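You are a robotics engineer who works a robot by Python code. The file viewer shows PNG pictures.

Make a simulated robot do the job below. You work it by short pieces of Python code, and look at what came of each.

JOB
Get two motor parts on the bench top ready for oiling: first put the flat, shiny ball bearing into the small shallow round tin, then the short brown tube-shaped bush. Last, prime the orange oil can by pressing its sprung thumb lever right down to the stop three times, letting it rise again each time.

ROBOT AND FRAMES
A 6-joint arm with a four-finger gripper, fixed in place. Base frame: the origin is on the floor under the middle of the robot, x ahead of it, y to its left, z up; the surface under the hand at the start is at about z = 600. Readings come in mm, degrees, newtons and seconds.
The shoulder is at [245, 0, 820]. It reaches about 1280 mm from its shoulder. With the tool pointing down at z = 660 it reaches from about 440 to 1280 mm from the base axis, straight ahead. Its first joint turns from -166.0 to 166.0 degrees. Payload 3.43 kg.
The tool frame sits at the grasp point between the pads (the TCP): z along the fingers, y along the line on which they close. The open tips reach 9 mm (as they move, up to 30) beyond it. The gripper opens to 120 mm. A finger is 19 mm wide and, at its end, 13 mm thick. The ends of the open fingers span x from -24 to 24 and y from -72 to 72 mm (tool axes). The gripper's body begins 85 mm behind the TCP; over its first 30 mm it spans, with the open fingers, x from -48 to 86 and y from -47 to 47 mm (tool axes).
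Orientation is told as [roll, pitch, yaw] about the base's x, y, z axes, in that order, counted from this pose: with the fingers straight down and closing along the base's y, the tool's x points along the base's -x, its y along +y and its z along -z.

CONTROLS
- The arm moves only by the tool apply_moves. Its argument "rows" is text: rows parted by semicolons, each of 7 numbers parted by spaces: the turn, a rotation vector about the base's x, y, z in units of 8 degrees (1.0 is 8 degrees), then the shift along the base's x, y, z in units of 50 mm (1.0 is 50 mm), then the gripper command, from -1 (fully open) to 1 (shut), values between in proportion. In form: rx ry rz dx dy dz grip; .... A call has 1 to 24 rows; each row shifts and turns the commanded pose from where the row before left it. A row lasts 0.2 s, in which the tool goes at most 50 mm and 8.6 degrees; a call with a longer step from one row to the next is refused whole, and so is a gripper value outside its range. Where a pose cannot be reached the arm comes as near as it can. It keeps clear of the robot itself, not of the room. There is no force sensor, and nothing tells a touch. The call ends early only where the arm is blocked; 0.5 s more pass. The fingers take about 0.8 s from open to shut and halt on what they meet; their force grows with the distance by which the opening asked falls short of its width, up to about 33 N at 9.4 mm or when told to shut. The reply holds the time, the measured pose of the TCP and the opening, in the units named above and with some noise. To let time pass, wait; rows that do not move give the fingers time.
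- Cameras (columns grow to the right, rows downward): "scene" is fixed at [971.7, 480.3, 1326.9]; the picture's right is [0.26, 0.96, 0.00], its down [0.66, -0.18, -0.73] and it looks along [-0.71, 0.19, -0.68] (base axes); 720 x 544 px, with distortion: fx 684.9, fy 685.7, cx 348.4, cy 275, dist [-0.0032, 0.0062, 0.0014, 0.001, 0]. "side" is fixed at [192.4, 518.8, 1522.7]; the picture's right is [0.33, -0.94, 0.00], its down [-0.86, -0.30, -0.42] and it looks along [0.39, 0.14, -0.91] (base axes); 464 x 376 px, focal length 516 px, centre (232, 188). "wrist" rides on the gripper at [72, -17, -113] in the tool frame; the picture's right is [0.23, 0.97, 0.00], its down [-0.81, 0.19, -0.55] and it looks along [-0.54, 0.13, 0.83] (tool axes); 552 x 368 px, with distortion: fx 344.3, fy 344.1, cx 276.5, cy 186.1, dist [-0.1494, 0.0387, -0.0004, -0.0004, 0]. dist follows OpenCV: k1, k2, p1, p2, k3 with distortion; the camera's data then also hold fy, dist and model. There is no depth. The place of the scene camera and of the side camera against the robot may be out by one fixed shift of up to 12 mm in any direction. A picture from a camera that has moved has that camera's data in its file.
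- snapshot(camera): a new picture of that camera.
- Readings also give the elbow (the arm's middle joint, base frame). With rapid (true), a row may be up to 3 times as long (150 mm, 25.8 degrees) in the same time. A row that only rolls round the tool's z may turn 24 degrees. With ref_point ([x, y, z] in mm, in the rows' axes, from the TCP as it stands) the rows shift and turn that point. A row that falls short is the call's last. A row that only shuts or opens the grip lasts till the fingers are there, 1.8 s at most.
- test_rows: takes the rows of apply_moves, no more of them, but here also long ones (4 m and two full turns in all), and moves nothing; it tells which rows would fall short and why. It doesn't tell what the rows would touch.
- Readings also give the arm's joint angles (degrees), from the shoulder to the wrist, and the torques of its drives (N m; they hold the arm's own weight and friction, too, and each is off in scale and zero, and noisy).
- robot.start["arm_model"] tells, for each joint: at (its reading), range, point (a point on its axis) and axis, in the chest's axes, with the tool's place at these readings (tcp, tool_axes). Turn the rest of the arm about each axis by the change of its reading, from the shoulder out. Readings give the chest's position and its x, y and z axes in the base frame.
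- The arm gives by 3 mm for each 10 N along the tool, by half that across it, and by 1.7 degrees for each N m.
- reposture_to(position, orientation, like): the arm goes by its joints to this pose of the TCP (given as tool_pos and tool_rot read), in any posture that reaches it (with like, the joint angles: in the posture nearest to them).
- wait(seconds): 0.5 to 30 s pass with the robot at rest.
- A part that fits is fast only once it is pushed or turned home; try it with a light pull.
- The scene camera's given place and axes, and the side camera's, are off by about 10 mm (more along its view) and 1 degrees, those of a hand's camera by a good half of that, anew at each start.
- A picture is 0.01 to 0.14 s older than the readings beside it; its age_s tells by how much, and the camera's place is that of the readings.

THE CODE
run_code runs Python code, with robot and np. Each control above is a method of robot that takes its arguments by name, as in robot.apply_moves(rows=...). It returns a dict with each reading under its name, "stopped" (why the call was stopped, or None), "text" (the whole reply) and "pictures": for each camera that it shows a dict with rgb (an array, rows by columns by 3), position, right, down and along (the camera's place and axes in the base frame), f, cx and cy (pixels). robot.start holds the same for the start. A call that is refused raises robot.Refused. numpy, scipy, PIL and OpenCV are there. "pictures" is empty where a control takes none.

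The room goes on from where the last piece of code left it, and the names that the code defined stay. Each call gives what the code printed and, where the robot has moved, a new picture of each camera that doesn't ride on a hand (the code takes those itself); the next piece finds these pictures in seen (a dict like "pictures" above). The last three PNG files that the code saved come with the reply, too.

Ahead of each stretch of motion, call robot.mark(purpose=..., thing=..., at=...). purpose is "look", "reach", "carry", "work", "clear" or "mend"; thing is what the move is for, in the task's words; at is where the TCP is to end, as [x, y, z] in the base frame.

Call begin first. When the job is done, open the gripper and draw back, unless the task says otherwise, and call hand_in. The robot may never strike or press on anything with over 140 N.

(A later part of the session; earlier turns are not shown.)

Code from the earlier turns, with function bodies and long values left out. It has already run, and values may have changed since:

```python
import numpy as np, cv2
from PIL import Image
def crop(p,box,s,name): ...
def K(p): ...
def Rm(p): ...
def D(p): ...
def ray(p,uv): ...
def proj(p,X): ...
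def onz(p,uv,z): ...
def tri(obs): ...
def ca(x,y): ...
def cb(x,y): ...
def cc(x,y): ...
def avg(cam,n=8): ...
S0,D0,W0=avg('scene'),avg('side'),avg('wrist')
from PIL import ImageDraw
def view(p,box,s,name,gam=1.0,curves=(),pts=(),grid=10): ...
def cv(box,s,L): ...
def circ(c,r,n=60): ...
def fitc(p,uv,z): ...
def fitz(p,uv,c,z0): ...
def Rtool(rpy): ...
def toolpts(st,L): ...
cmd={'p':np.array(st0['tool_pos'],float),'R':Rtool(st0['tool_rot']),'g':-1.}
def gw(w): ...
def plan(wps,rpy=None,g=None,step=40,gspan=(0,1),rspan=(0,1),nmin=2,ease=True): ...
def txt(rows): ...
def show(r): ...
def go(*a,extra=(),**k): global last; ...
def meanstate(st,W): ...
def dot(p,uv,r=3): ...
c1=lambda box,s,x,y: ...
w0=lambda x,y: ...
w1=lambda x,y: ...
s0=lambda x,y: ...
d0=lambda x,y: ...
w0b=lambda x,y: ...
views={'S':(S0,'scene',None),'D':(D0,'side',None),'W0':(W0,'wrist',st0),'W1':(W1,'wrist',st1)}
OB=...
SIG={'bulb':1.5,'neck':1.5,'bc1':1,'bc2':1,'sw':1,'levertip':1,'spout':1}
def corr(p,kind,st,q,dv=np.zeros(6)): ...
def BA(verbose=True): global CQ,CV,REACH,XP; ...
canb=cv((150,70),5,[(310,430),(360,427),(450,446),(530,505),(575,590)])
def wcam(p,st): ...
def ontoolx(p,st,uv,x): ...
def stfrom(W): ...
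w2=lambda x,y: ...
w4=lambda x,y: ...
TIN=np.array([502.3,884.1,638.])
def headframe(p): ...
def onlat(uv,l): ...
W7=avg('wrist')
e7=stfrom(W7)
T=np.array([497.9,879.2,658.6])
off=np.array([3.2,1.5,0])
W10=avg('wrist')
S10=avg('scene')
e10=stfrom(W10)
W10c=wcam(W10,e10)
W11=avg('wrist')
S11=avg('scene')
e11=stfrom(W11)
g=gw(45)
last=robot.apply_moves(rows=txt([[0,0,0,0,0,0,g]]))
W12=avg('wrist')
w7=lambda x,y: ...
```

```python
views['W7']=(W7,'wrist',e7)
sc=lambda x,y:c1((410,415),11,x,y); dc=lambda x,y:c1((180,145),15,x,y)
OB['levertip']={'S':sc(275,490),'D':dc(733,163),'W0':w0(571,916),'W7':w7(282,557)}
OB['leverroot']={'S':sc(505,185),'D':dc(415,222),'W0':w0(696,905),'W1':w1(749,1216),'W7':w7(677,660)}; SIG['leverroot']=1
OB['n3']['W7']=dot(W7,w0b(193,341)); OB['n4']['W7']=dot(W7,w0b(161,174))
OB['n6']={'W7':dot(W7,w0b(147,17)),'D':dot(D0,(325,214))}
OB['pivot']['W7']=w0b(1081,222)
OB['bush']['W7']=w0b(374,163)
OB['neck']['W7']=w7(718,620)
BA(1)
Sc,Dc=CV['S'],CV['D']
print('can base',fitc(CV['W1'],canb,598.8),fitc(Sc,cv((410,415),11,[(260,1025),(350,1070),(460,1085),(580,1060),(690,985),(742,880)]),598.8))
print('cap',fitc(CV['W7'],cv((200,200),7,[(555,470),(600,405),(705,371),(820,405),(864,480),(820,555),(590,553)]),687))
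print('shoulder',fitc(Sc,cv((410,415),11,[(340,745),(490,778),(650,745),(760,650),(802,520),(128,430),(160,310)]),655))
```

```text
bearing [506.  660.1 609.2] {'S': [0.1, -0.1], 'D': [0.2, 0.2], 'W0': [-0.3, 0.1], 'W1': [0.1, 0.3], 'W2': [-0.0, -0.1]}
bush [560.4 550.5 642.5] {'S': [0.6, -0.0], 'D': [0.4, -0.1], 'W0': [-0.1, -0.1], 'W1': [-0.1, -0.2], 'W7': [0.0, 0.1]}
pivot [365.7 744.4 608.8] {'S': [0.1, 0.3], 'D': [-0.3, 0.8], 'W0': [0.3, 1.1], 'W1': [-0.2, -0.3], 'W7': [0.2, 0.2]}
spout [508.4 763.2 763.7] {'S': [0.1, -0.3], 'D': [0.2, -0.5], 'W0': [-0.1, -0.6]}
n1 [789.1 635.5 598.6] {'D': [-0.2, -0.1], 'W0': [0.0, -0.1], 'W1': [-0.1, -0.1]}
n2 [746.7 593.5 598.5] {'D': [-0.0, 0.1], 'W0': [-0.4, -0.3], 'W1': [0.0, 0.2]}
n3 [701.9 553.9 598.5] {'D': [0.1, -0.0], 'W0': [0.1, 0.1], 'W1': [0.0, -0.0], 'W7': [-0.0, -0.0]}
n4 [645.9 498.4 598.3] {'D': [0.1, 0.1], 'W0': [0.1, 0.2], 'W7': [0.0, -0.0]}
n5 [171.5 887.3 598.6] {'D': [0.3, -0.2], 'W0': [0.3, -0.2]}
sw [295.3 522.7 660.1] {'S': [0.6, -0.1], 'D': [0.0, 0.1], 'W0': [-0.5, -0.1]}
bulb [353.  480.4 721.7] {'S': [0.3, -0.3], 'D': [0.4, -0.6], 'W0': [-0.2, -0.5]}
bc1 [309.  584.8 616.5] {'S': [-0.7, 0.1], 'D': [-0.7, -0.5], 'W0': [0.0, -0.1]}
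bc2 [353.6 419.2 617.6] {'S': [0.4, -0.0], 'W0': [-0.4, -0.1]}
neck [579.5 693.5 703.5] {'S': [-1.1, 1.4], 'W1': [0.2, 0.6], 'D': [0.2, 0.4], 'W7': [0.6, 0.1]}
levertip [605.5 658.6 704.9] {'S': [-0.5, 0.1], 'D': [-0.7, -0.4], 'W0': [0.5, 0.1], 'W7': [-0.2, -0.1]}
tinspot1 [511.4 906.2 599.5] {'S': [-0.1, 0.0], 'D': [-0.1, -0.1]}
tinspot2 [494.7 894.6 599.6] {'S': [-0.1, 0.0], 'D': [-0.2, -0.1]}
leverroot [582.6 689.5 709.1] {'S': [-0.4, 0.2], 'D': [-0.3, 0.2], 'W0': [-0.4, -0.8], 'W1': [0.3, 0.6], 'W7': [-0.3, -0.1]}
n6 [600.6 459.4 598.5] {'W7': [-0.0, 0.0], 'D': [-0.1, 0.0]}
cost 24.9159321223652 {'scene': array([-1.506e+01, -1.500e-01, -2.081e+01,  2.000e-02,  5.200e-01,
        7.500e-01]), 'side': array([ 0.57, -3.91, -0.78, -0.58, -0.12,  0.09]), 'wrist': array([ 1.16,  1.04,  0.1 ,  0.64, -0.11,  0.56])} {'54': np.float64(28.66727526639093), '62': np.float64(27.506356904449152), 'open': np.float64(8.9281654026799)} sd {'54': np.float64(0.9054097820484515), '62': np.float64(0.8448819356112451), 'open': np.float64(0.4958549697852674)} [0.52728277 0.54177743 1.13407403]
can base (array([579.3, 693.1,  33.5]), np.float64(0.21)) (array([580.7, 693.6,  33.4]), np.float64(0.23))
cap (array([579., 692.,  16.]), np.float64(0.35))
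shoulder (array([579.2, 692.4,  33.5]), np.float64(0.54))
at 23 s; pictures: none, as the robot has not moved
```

```python
C0=np.array([579.5,693.3,0]); dl=XP['levertip']-XP['leverroot']; dl[2]=0; dl/=np.linalg.norm(dl); nl=np.array([-dl[1],dl[0],0])
print(dl,nl,np.degrees(np.arctan2(nl[1],nl[0])),(XP['levertip']-C0)@nl,(XP['leverroot']-C0)@nl)
def profile(pc,name,r=(-60,80),z=(640,770),s=8,curves=(),lat=0):
    rr,zz=np.meshgrid(np.arange(r[0],r[1],1/s),np.arange(z[1],z[0],-1/s))
    X=C0+rr.reshape(-1,1)*dl+zz.reshape(-1,1)*np.array([0,0,1.])+lat*nl
    c=(X-pc['position'])@Rm(pc).T; x=c[:,0]/c[:,2]; y=c[:,1]/c[:,2]; k=D(pc); r2=x*x+y*y; f=1+k[0]*r2+k[1]*r2*r2
    u=(x*f+2*k[2]*x*y+k[3]*(r2+2*x*x))*pc['f']+pc['cx']; v=(y*f+k[2]*(r2+2*y*y)+2*k[3]*x*y)*pc.get('fy',pc['f'])+pc['cy']
    im=cv2.remap(pc['rgb'],u.reshape(rr.shape).astype('f4'),v.reshape(rr.shape).astype('f4'),cv2.INTER_CUBIC)
    im=Image.fromarray(im); d=ImageDraw.Draw(im)
    for a in range(-100,100,10):
        x=(a-r[0])*s; d.text((x-5,2),str(a),fill='yellow')
        for b in range(600,800,10):
            y=(z[1]-b)*s; d.line([(x-2,y),(x+2,y)],fill='cyan'); d.line([(x,y-2),(x,y+2)],fill='cyan')
    for b in range(600,800,10): d.text((2,(z[1]-b)*s-5),str(b),fill='yellow')
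    for c in curves:
        d.line([((a-r[0])*s,(z[1]-b)*s) for a,b in c],fill='lime')
    if name: im.save(name)
    return im
profile(CV['W7'],'a.png'); profile(CV['D'],'b.png'); profile(CV['W0'],'c.png')
```

```text
[ 0.5964032  -0.80268501  0.        ] [0.80268501 0.5964032  0.        ] 36.61272784636534 0.1683667868944775 0.16836678689447745
at 23 s; pictures: a.png, b.png, c.png
```

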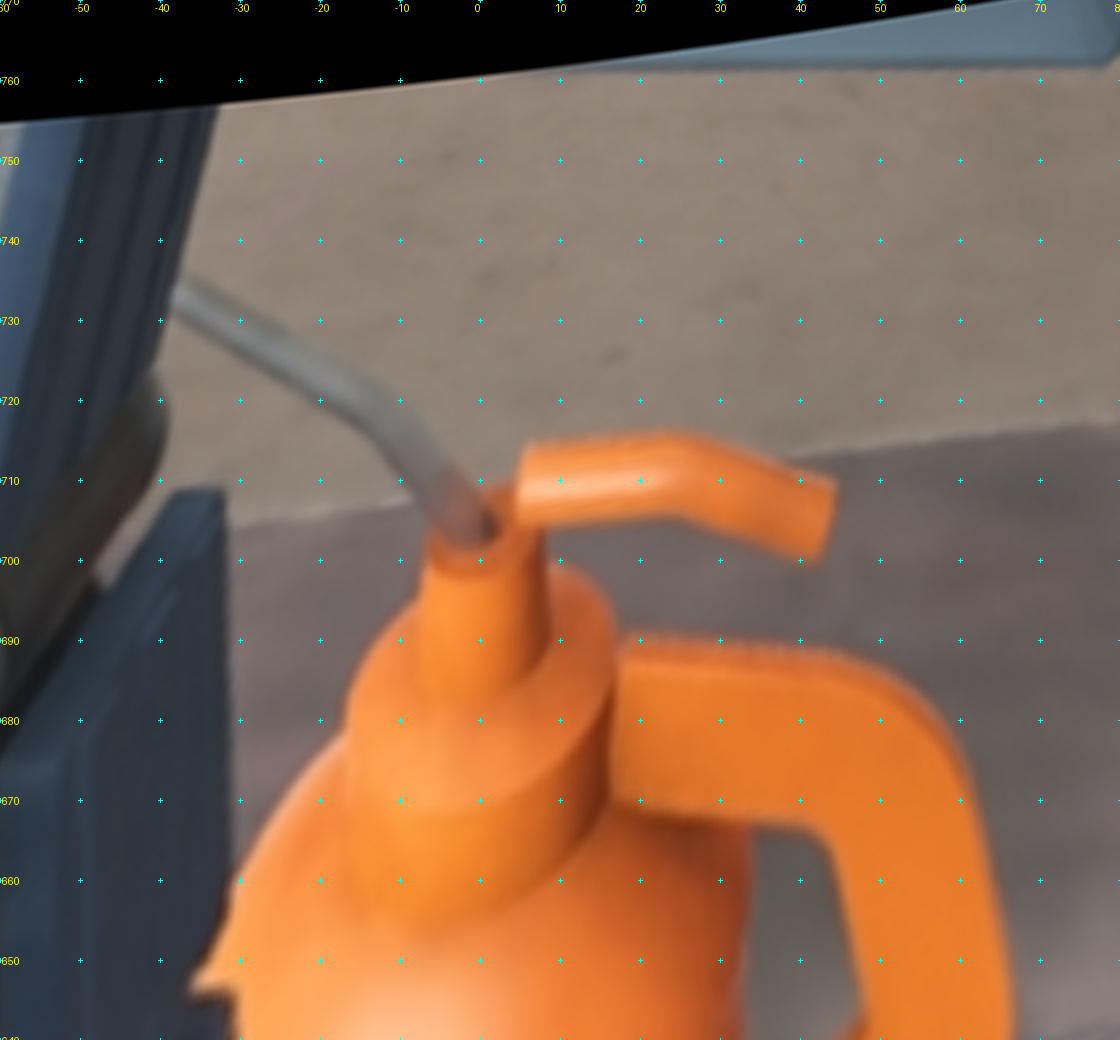

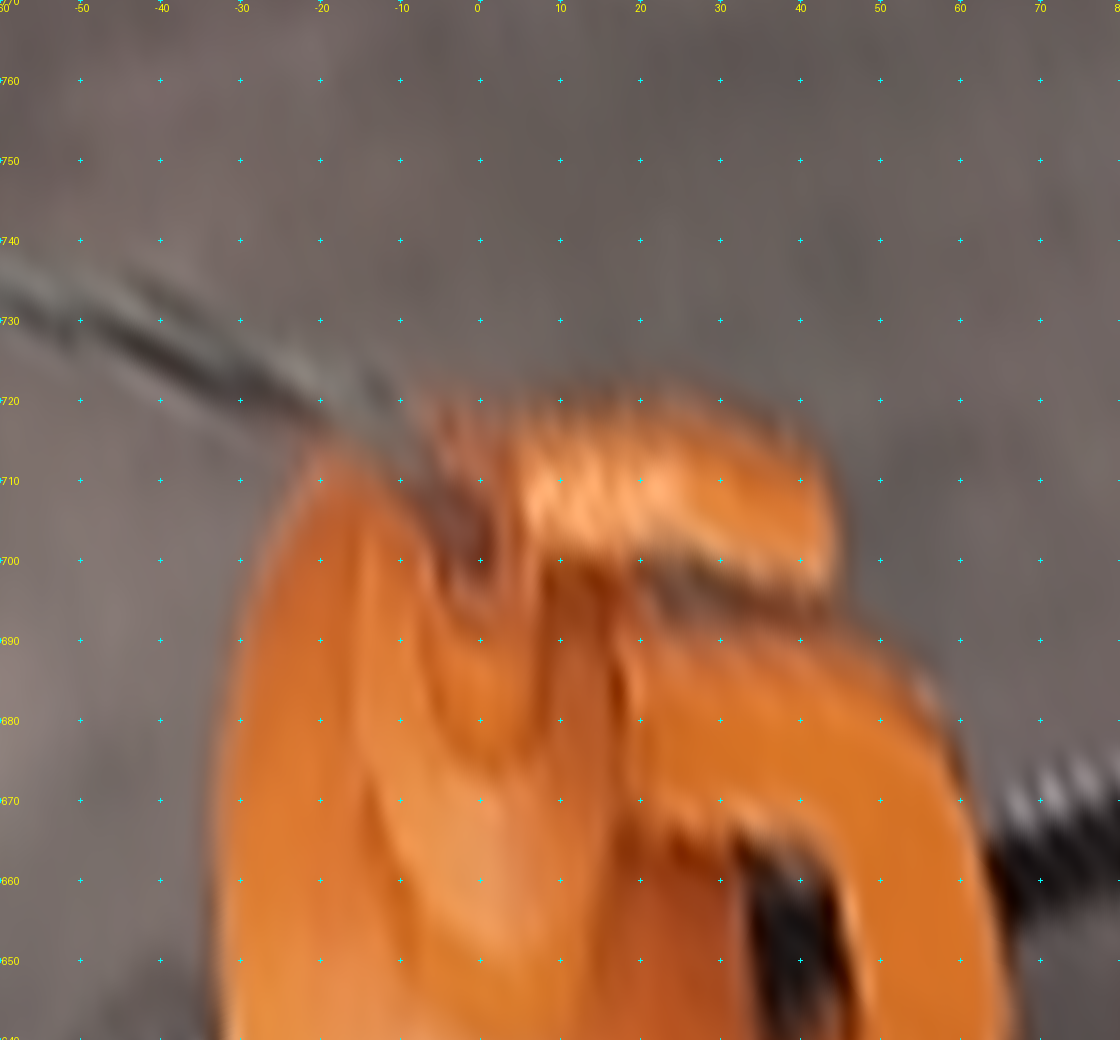

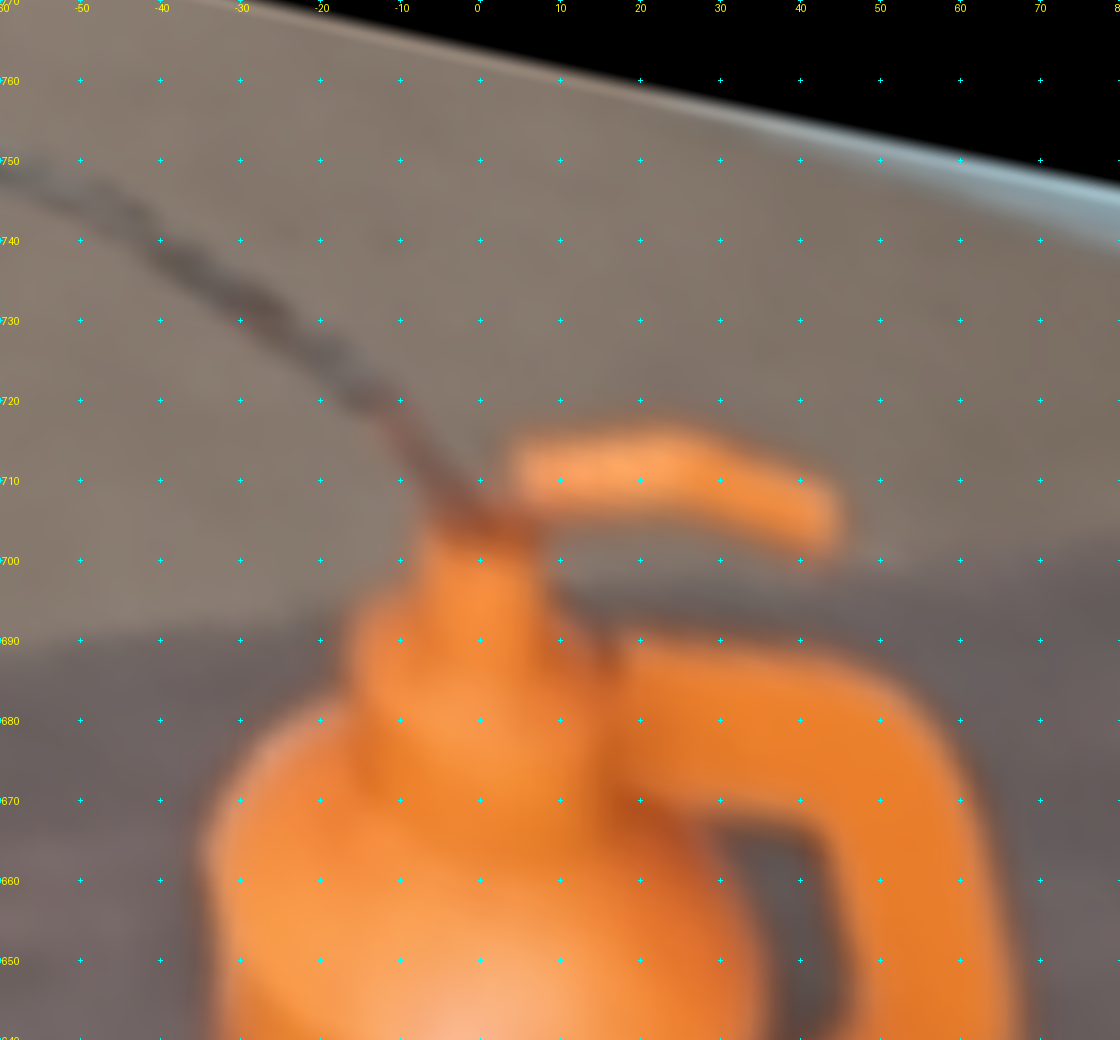

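```python
PT=C0+34.0*dl+14.5*nl
p0=cmd['p'].copy(); off=np.array([1.5,-0.5,0.5])
robot.mark(purpose='reach',thing='thumb lever of the oil can',at=[round(PT[0],1),round(PT[1],1),745])
st13=go([p0+[0,0,22],p0+[3,-2,55],(580,835,785),(622,735,792),PT+[0,0,755]+off],rpy=[0,0,36.6],g=1.0,step=40,gspan=(.25,.85),rspan=(.3,1))
W13,S13,D13=avg('wrist'),avg('scene'),avg('side'); e13=stfrom(W13); print(e13,PT)
W13c=wcam(W13,e13)
LV=np.array([C0+r*dl+[0,0,z] for r,z in [(5.2,709.2),(25,711),(43.3,705)]])
view(W13,(170,40,430,260),5,'a.png',0.9,pts=list(proj(W13c,LV))+list(proj(W13c,toolpts(e13,[(23.5,0,26),(23.5,12,24),(23.5,-12,24)]))))
view(S13,(400,370,520,520),7,'b.png',0.7,pts=list(proj(Sc,LV))+list(proj(Sc,toolpts(e13,[(x,y,26) for x in (23.5,-23.5) for y in (0,-12)]))))
view(D13,(170,120,260,215),10,'c.png',0.8)
```

```text
{'stopped': None, 'time': 25.6, 'tool_pos': [609.5, 673.4, 755.5], 'tool_rot': [0.0, -0.3, 36.8], 'gripper_width': 0.1, 'joint torques': [-0.21, -49.93, 1.18, -14.47, -0.3, 0.18, 0.22]}
cmd [612.9 674.2 755.5]
{'tool_pos': array([607.46, 673.73, 754.54]), 'tool_rot': array([-3.3000e-02, -3.5300e-01,  3.6706e+01])} [611.41664143 674.65655612   0.        ]
at 26 s; pictures: scene, side, a.png, b.png, c.png
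```

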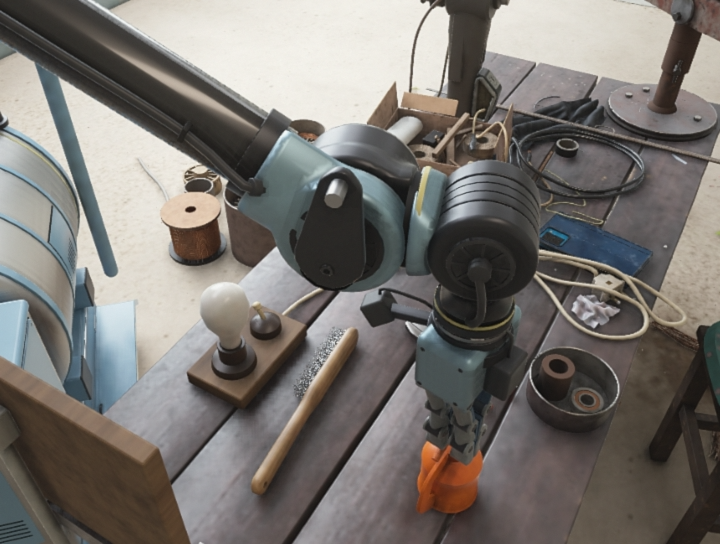

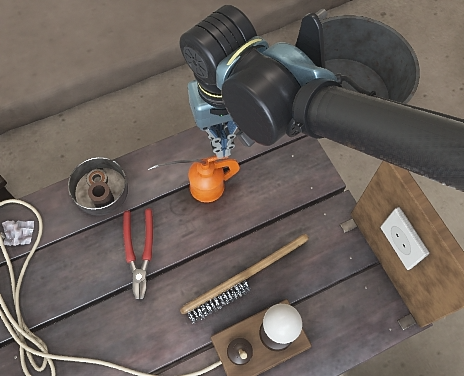

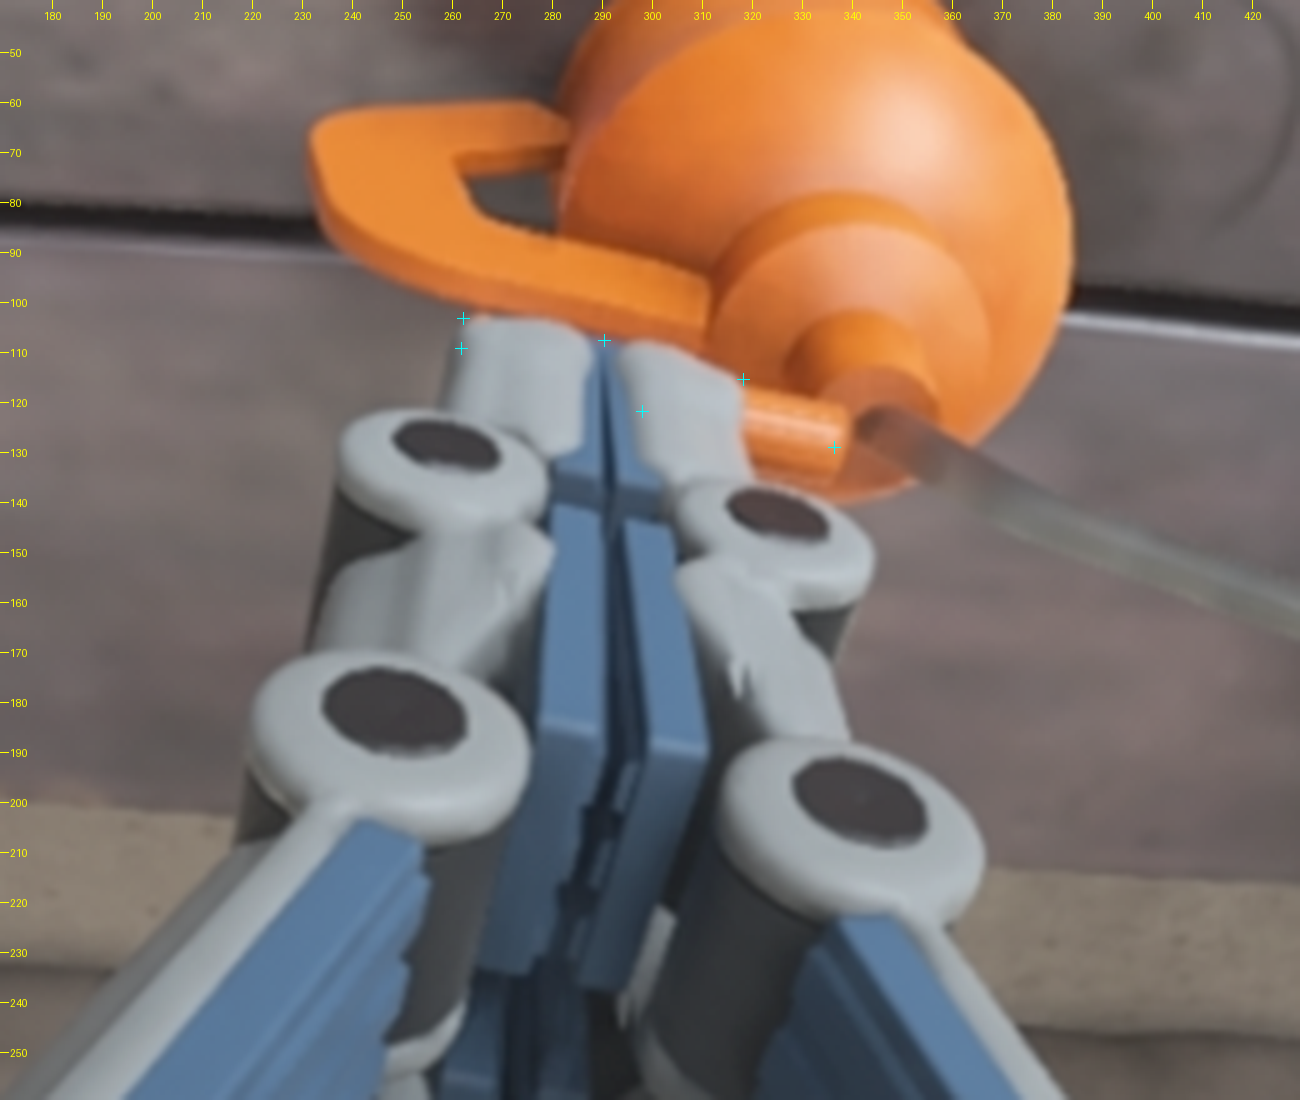

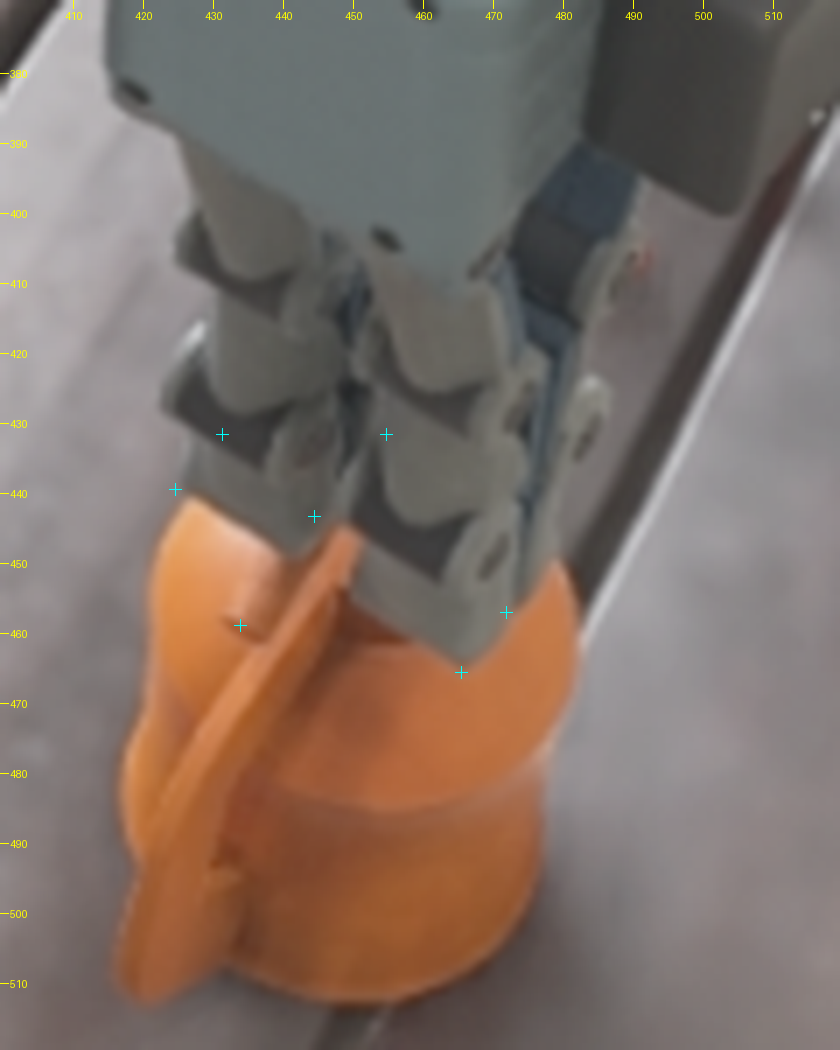

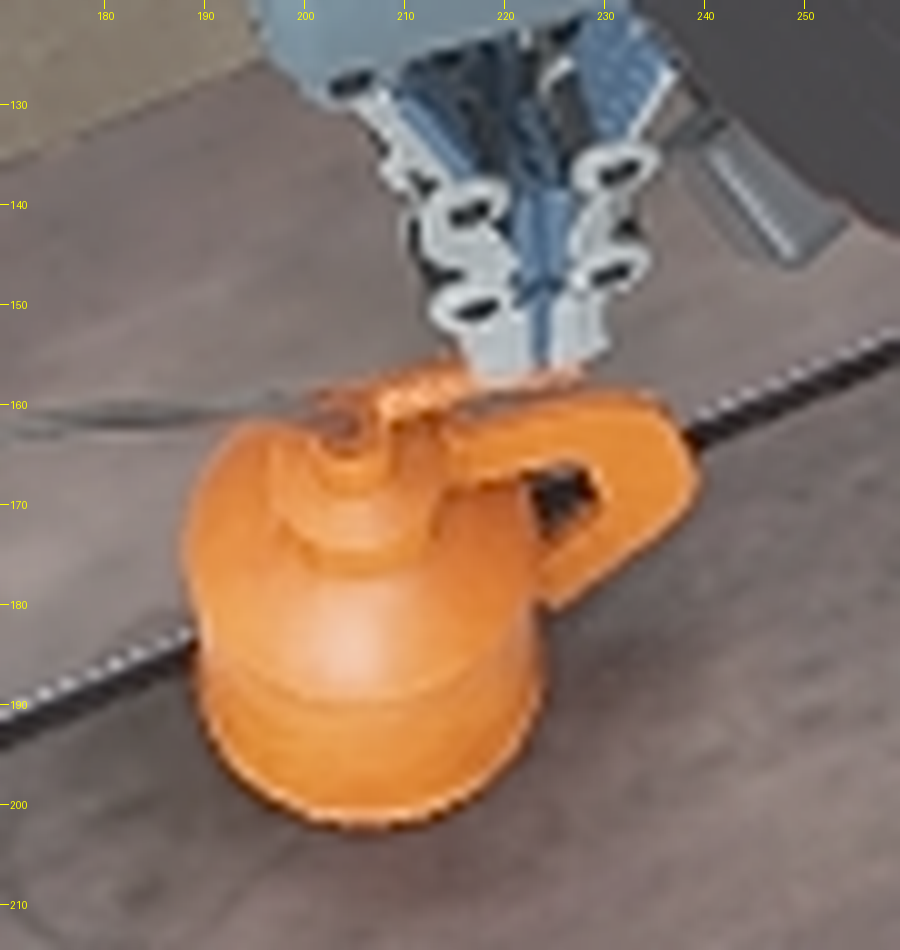

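```python
robot.mark(purpose='work',thing='thumb lever of the oil can',at=[611.4,674.7,731])
log=[]
def look(tag):
    W,S,Dd=avg('wrist'),avg('scene'),avg('side'); e=stfrom(W); log.append((tag,W,S,Dd,e,dict(last),cmd['p'].copy())); print(e)
    view(W,(200,50,420,210),5,'a.png',0.9)
    view(S,(405,410,500,520),8,'b.png',0.7)
    view(Dd,(175,130,250,210),11,'c.png',0.9)
p0=cmd['p'].copy()
go([p0+2.8*nl+0.5*dl+[0,0,-11],p0+2.8*nl+0.5*dl+[0,0,-19.5]],step=7)
look('p1a')
```

```text
{'stopped': None, 'time': 26.6, 'tool_pos': [611.2, 677.0, 737.4], 'tool_rot': [0.0, -0.1, 36.8], 'gripper_width': 0.1, 'joint torques': [0.16, -48.7, 1.38, -13.2, -0.46, -0.08, 0.18]}
cmd [615.5 675.4 736. ]
{'tool_pos': array([612.38, 674.88, 735.88]), 'tool_rot': array([-0.117, -0.251, 36.707])}
at 27 s; pictures: scene, side, a.png, b.png, c.png
```

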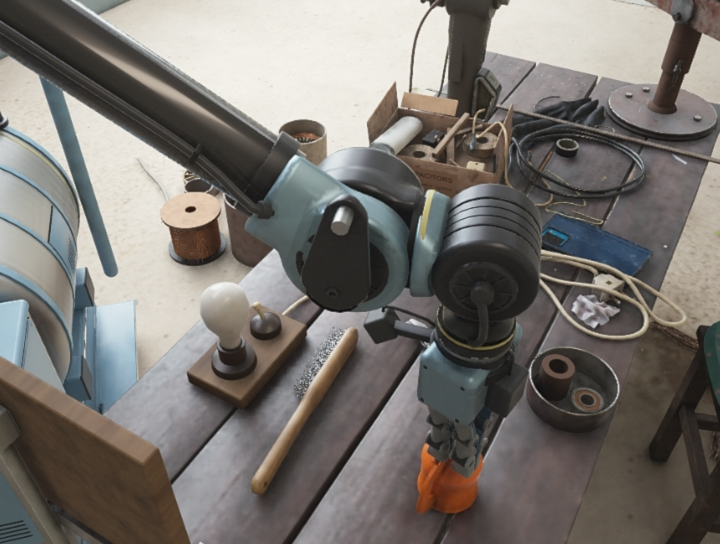

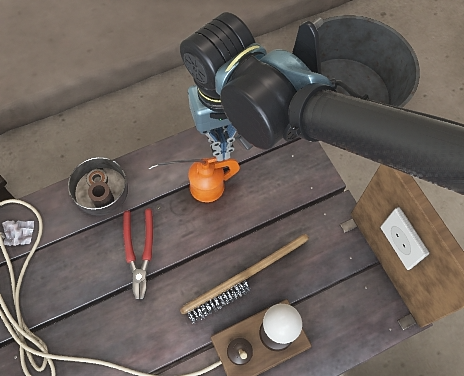

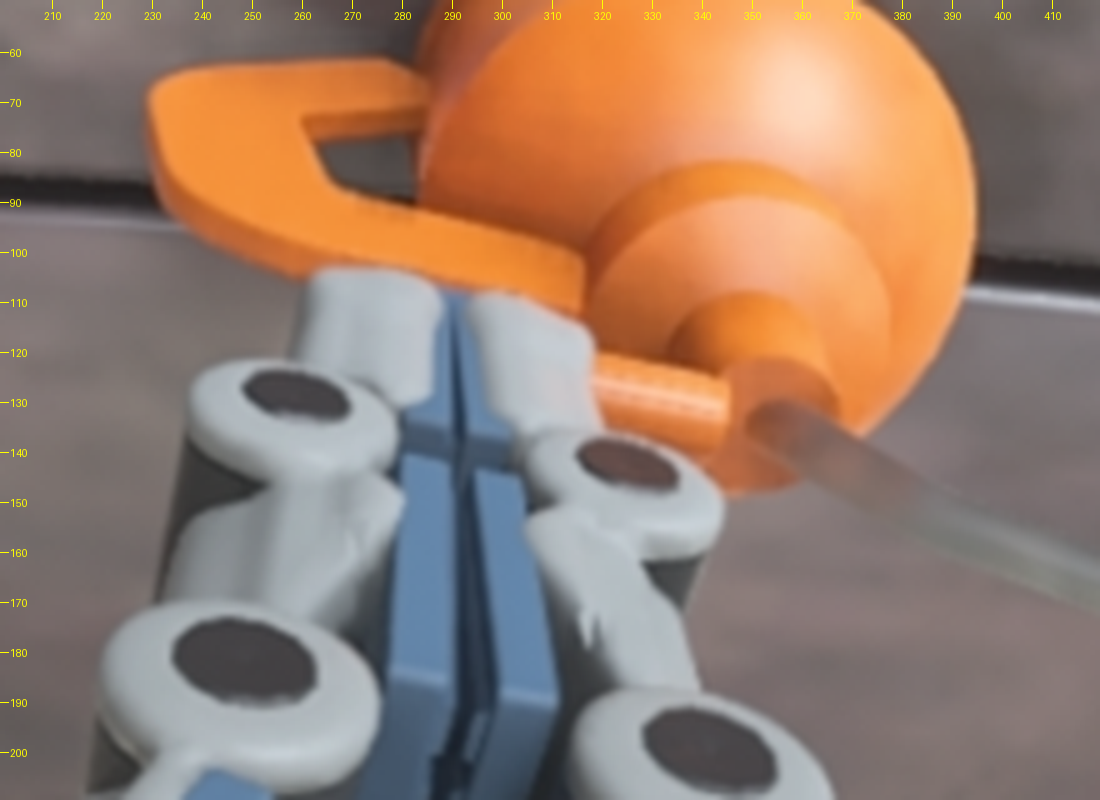

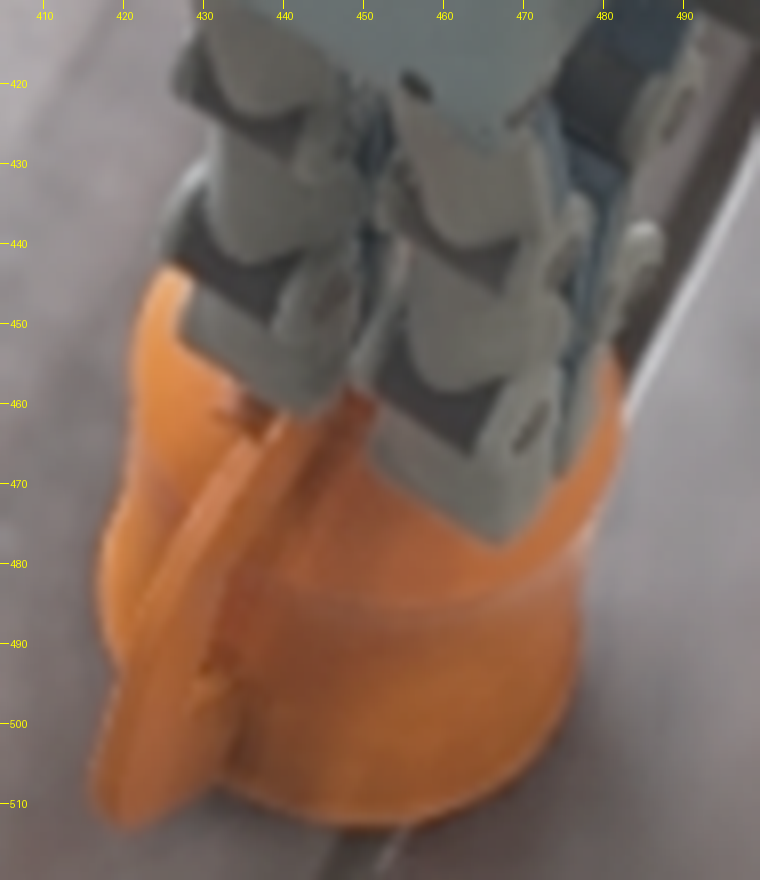

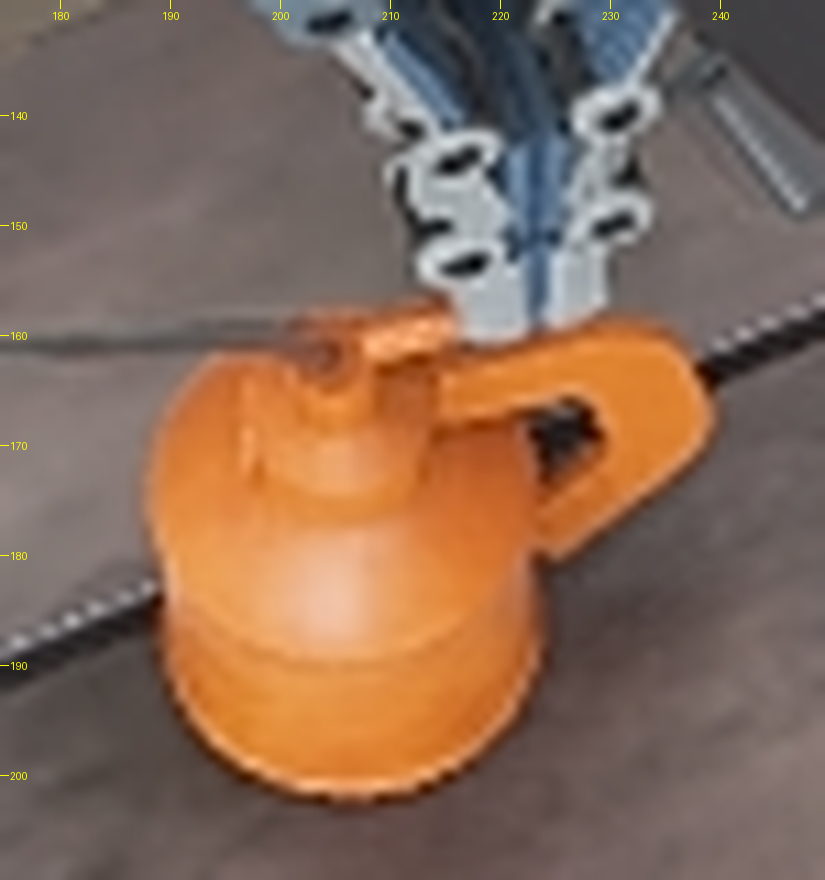

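```python
def shift(A,B,box):
    a=cv2.cvtColor(A['rgb'],cv2.COLOR_RGB2GRAY).astype('f4'); b=cv2.cvtColor(B['rgb'],cv2.COLOR_RGB2GRAY).astype('f4')
    t=a[box[1]:box[3],box[0]:box[2]]; m=20
    res=cv2.matchTemplate(b[max(box[1]-m,0):box[3]+m,box[0]-m:box[2]+m],t,cv2.TM_CCOEFF_NORMED); _,_,_,l=cv2.minMaxLoc(res)
    M=np.array([[1,0,box[0]-m+l[0]],[0,1,max(box[1]-m,0)+l[1]]],'f4')
    cc_,M=cv2.findTransformECC(t,b,M,cv2.MOTION_TRANSLATION,(3,100,1e-6),None,1)
    return np.round([M[0,2]-box[0],M[1,2]-box[1]],2),round(cc_,3)
def track():
    ref=log[0]
    for t,W,S,Dd,e,l,c in log:
        print(t,'cmd z',c[2].round(1),'z',l['tool_pos'][2],e['tool_pos'][2],'tq',l['joint torques'][1],l['joint torques'][3],'hand',shift(ref[2],S,(432,385,476,450)),'spout',shift(S0,S,(490,325,506,345))[0] if 0 else '', 'handle',shift(S0,S,(410,485,445,520))[0],'wrist handle',shift(ref[1],W,(222,52,275,98))[0],'wrist neck',shift(ref[1],W,(350,100,385,150))[0])
go([cmd['p']+[0,0,-3]],nmin=2)
look('p1b'); track()
```

```text
{'stopped': None, 'time': 27.3, 'tool_pos': [612.3, 675.3, 734.5], 'tool_rot': [0.0, 0.0, 36.8], 'gripper_width': 0.1, 'joint torques': [-0.12, -48.26, 1.5, -12.66, -0.64, -0.36, 0.2]}
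cmd [615.5 675.4 733. ]
{'tool_pos': array([611.63, 675.7 , 733.55]), 'tool_rot': array([-0.061, -0.131, 36.818])}
p1a cmd z 736.0 z 737.4 735.88 tq -48.7 -13.2 hand (array([0., 0.], dtype=float32), 1.0) spout  handle [-0.2 -0. ] wrist handle [0. 0.] wrist neck [0. 0.]
p1b cmd z 733.0 z 734.5 733.55 tq -48.26 -12.66 hand (array([-0.04,  2.17], dtype=float32), 0.984) spout  handle [-0.09  0.14] wrist handle [-0.69  1.27] wrist neck [0.9  2.37]
at 27 s; pictures: scene, side, a.png, b.png, c.png
```

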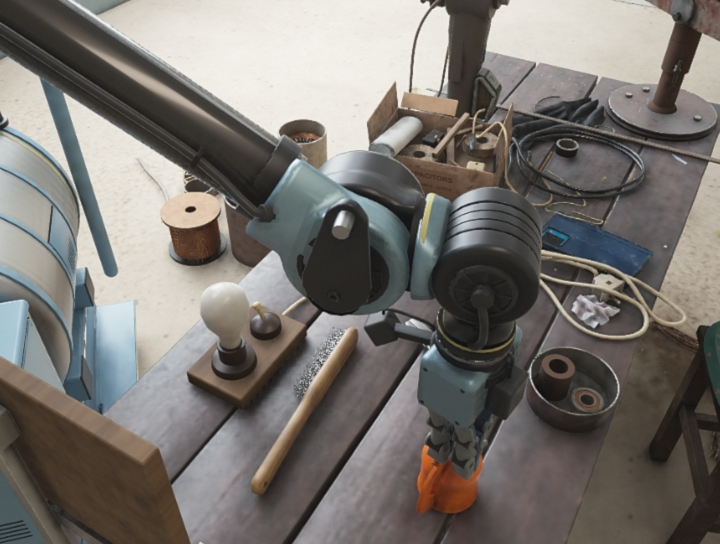

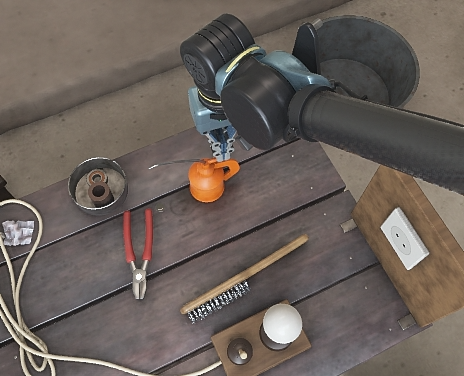

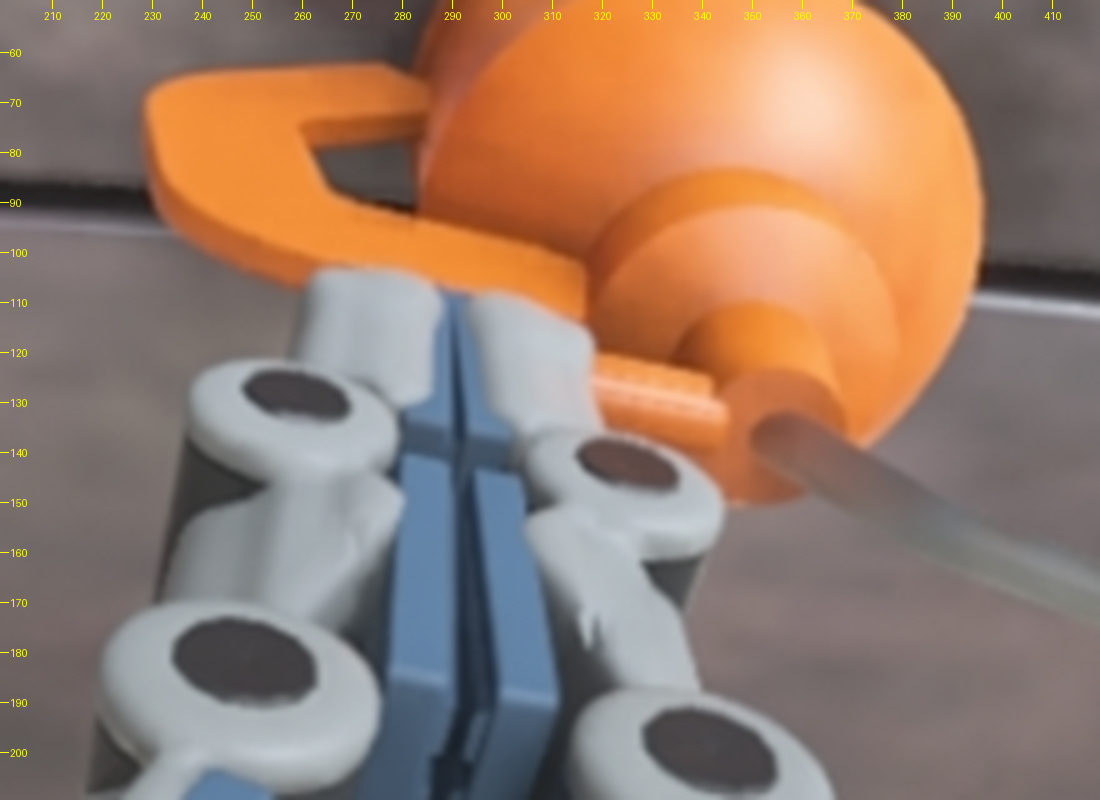

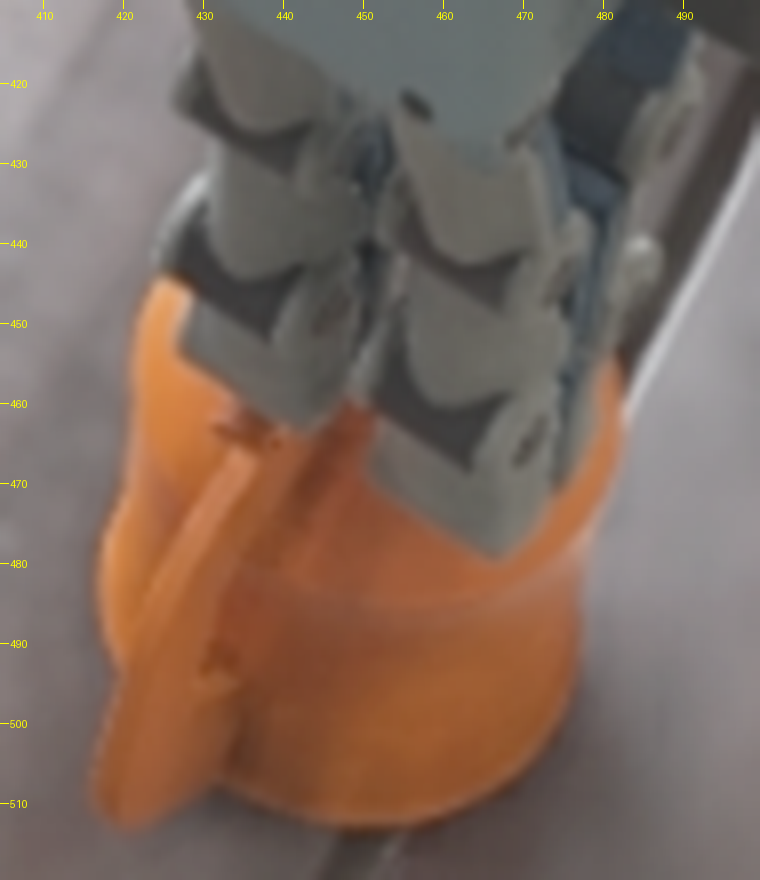

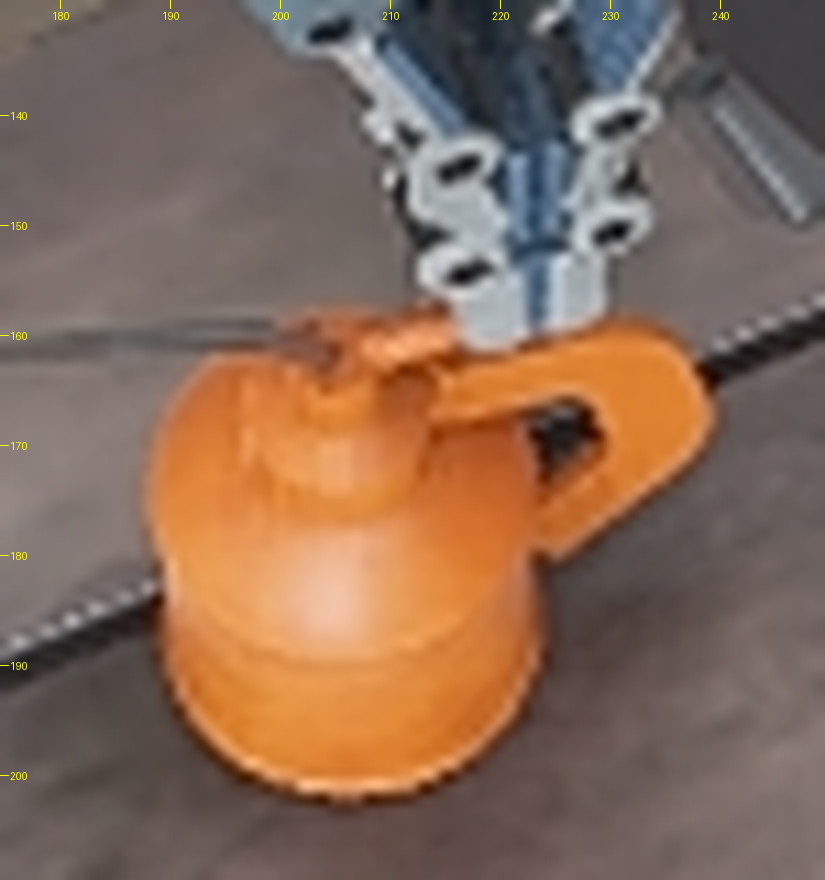

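```python
go([cmd['p']+[0,0,-3]],nmin=2)
look('p1c'); track()
```

```text
{'stopped': None, 'time': 28.1, 'tool_pos': [612.3, 676.4, 732.3], 'tool_rot': [0.1, 0.0, 36.8], 'gripper_width': 0.1, 'joint torques': [-0.42, -50.2, 1.34, -11.33, -0.57, 0.16, 0.31]}
cmd [615.5 675.4 730. ]
{'tool_pos': array([610.92, 674.93, 730.7 ]), 'tool_rot': array([-1.3900e-01, -2.9000e-02,  3.6763e+01])}
p1a cmd z 736.0 z 737.4 735.88 tq -48.7 -13.2 hand (array([0., 0.], dtype=float32), 1.0) spout  handle [-0.2 -0. ] wrist handle [0. 0.] wrist neck [0. 0.]
p1b cmd z 733.0 z 734.5 733.55 tq -48.26 -12.66 hand (array([-0.04,  2.17], dtype=float32), 0.984) spout  handle [-0.09  0.14] wrist handle [-0.69  1.27] wrist neck [0.9  2.37]
p1c cmd z 730.0 z 732.3 730.7 tq -50.2 -11.33 hand (array([-1.12,  4.17], dtype=float32), 0.978) spout  handle [-0.23  0.13] wrist handle [-1.05  3.08] wrist neck [2.31 5.11]
at 28 s; pictures: scene, side, a.png, b.png, c.png
```

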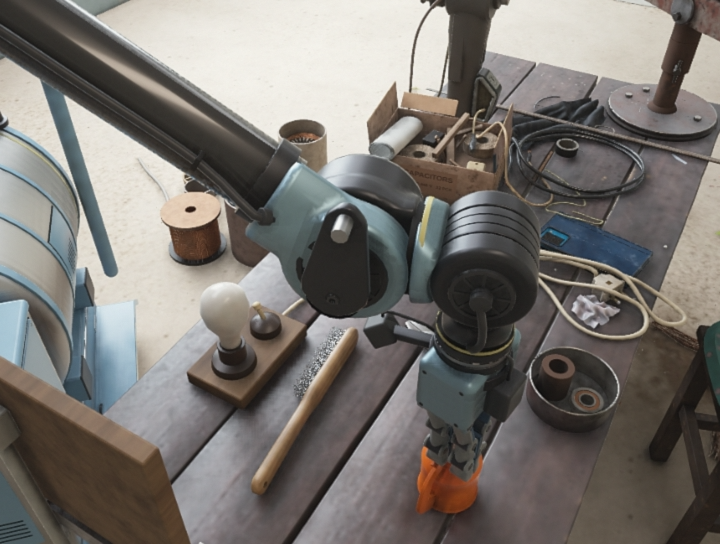

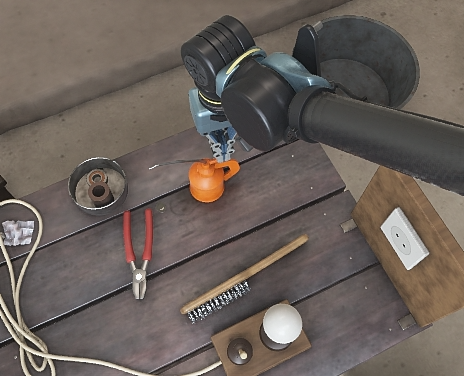

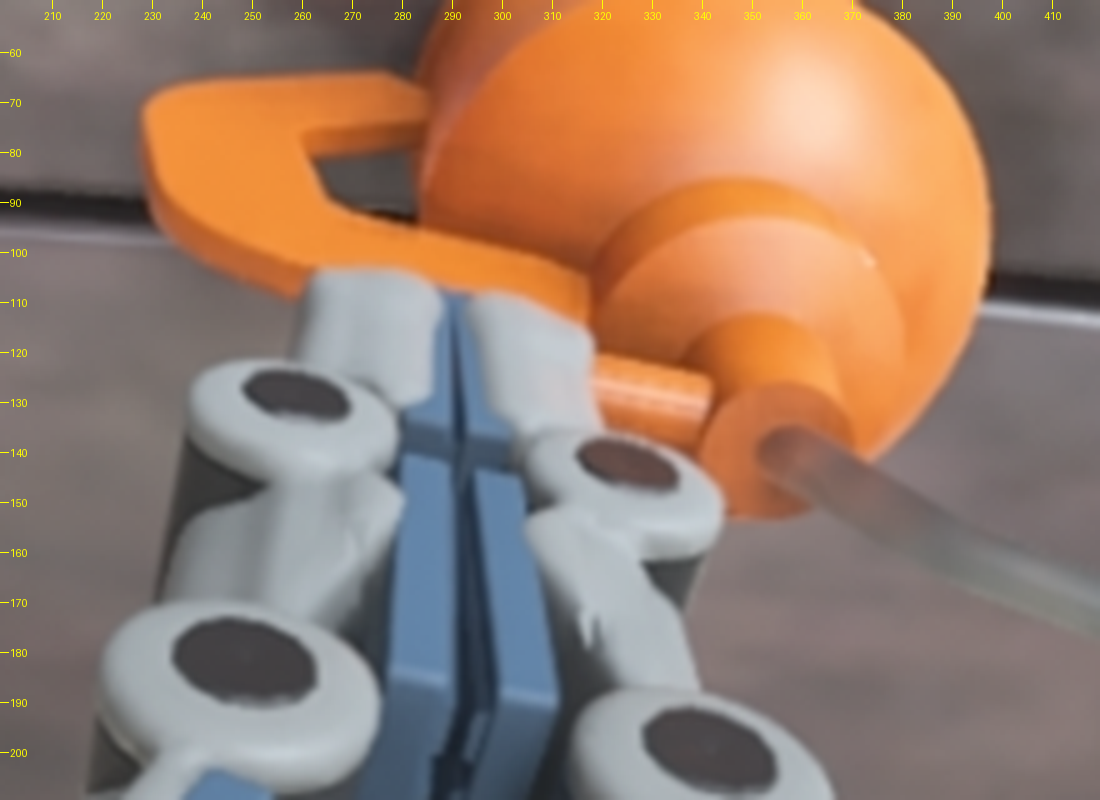

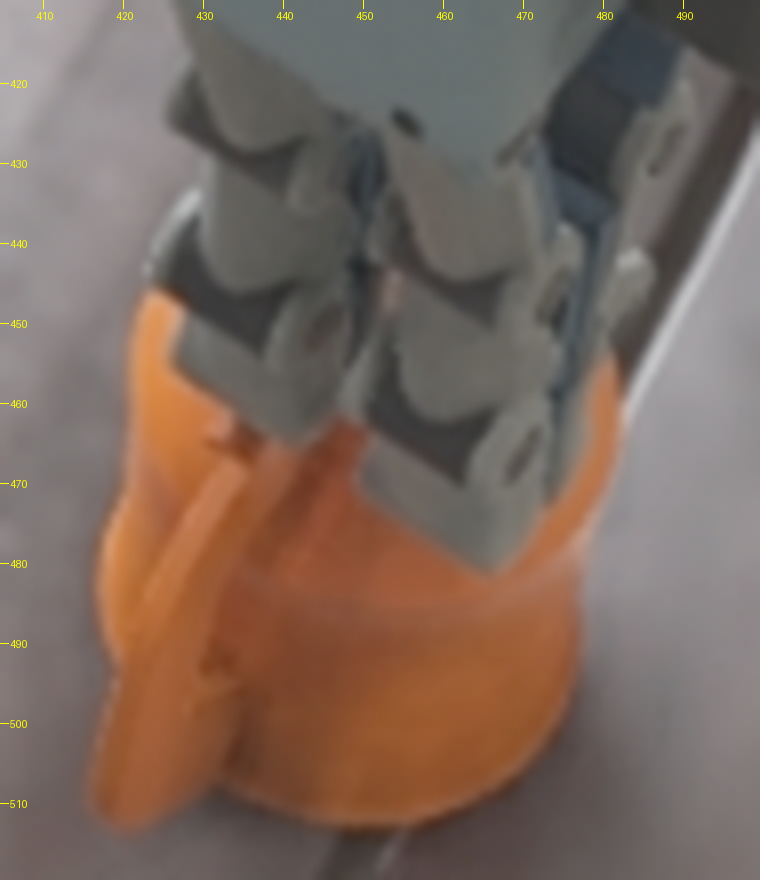

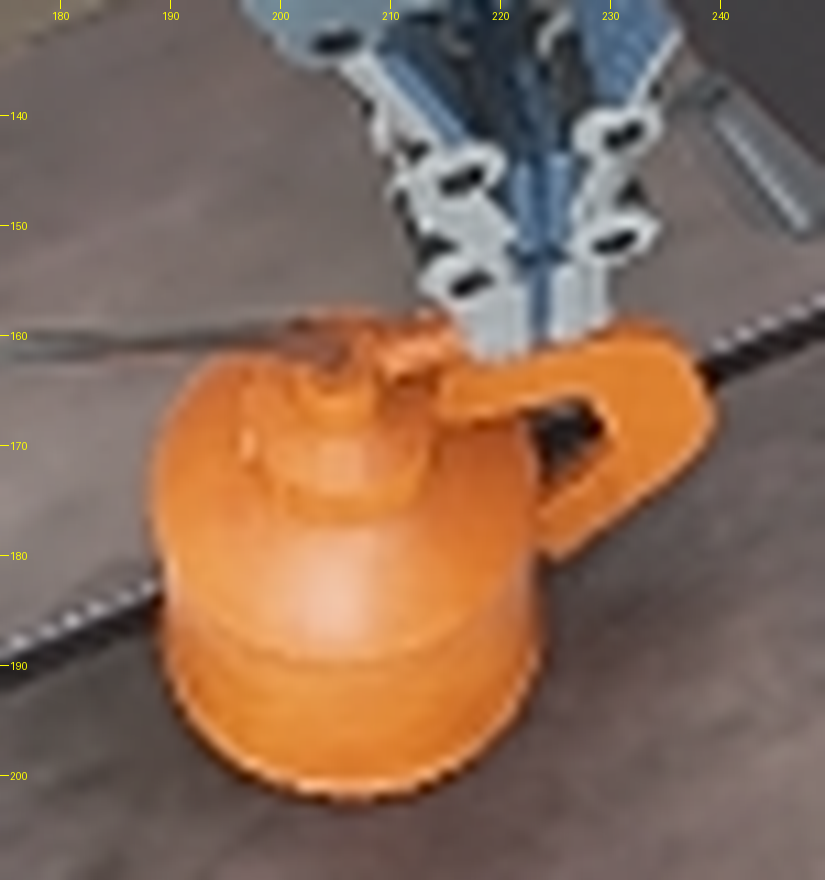

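```python
go([cmd['p']+[0,0,-3]],nmin=2)
look('p1d'); track()
```

```text
{'stopped': None, 'time': 28.8, 'tool_pos': [613.7, 675.3, 729.5], 'tool_rot': [0.1, 0.0, 36.8], 'gripper_width': 0.1, 'joint torques': [1.32, -46.55, 1.5, -11.34, -0.64, -0.36, 0.16]}
cmd [615.5 675.4 727. ]
{'tool_pos': array([612.25, 676.58, 729.15]), 'tool_rot': array([-3.9000e-02,  3.1000e-02,  3.6719e+01])}
p1a cmd z 736.0 z 737.4 735.88 tq -48.7 -13.2 hand (array([0., 0.], dtype=float32), 1.0) spout  handle [-0.2 -0. ] wrist handle [0. 0.] wrist neck [0. 0.]
p1b cmd z 733.0 z 734.5 733.55 tq -48.26 -12.66 hand (array([-0.04,  2.17], dtype=float32), 0.984) spout  handle [-0.09  0.14] wrist handle [-0.69  1.27] wrist neck [0.9  2.37]
p1c cmd z 730.0 z 732.3 730.7 tq -50.2 -11.33 hand (array([-1.12,  4.17], dtype=float32), 0.978) spout  handle [-0.23  0.13] wrist handle [-1.05  3.08] wrist neck [2.31 5.11]
p1d cmd z 727.0 z 729.5 729.15 tq -46.55 -11.34 hand (array([-0.99,  5.58], dtype=float32), 0.971) spout  handle [-0.17  0.2 ] wrist handle [-1.37  3.58] wrist neck [3.02 6.71]
at 29 s; pictures: scene, side, a.png, b.png, c.png
```

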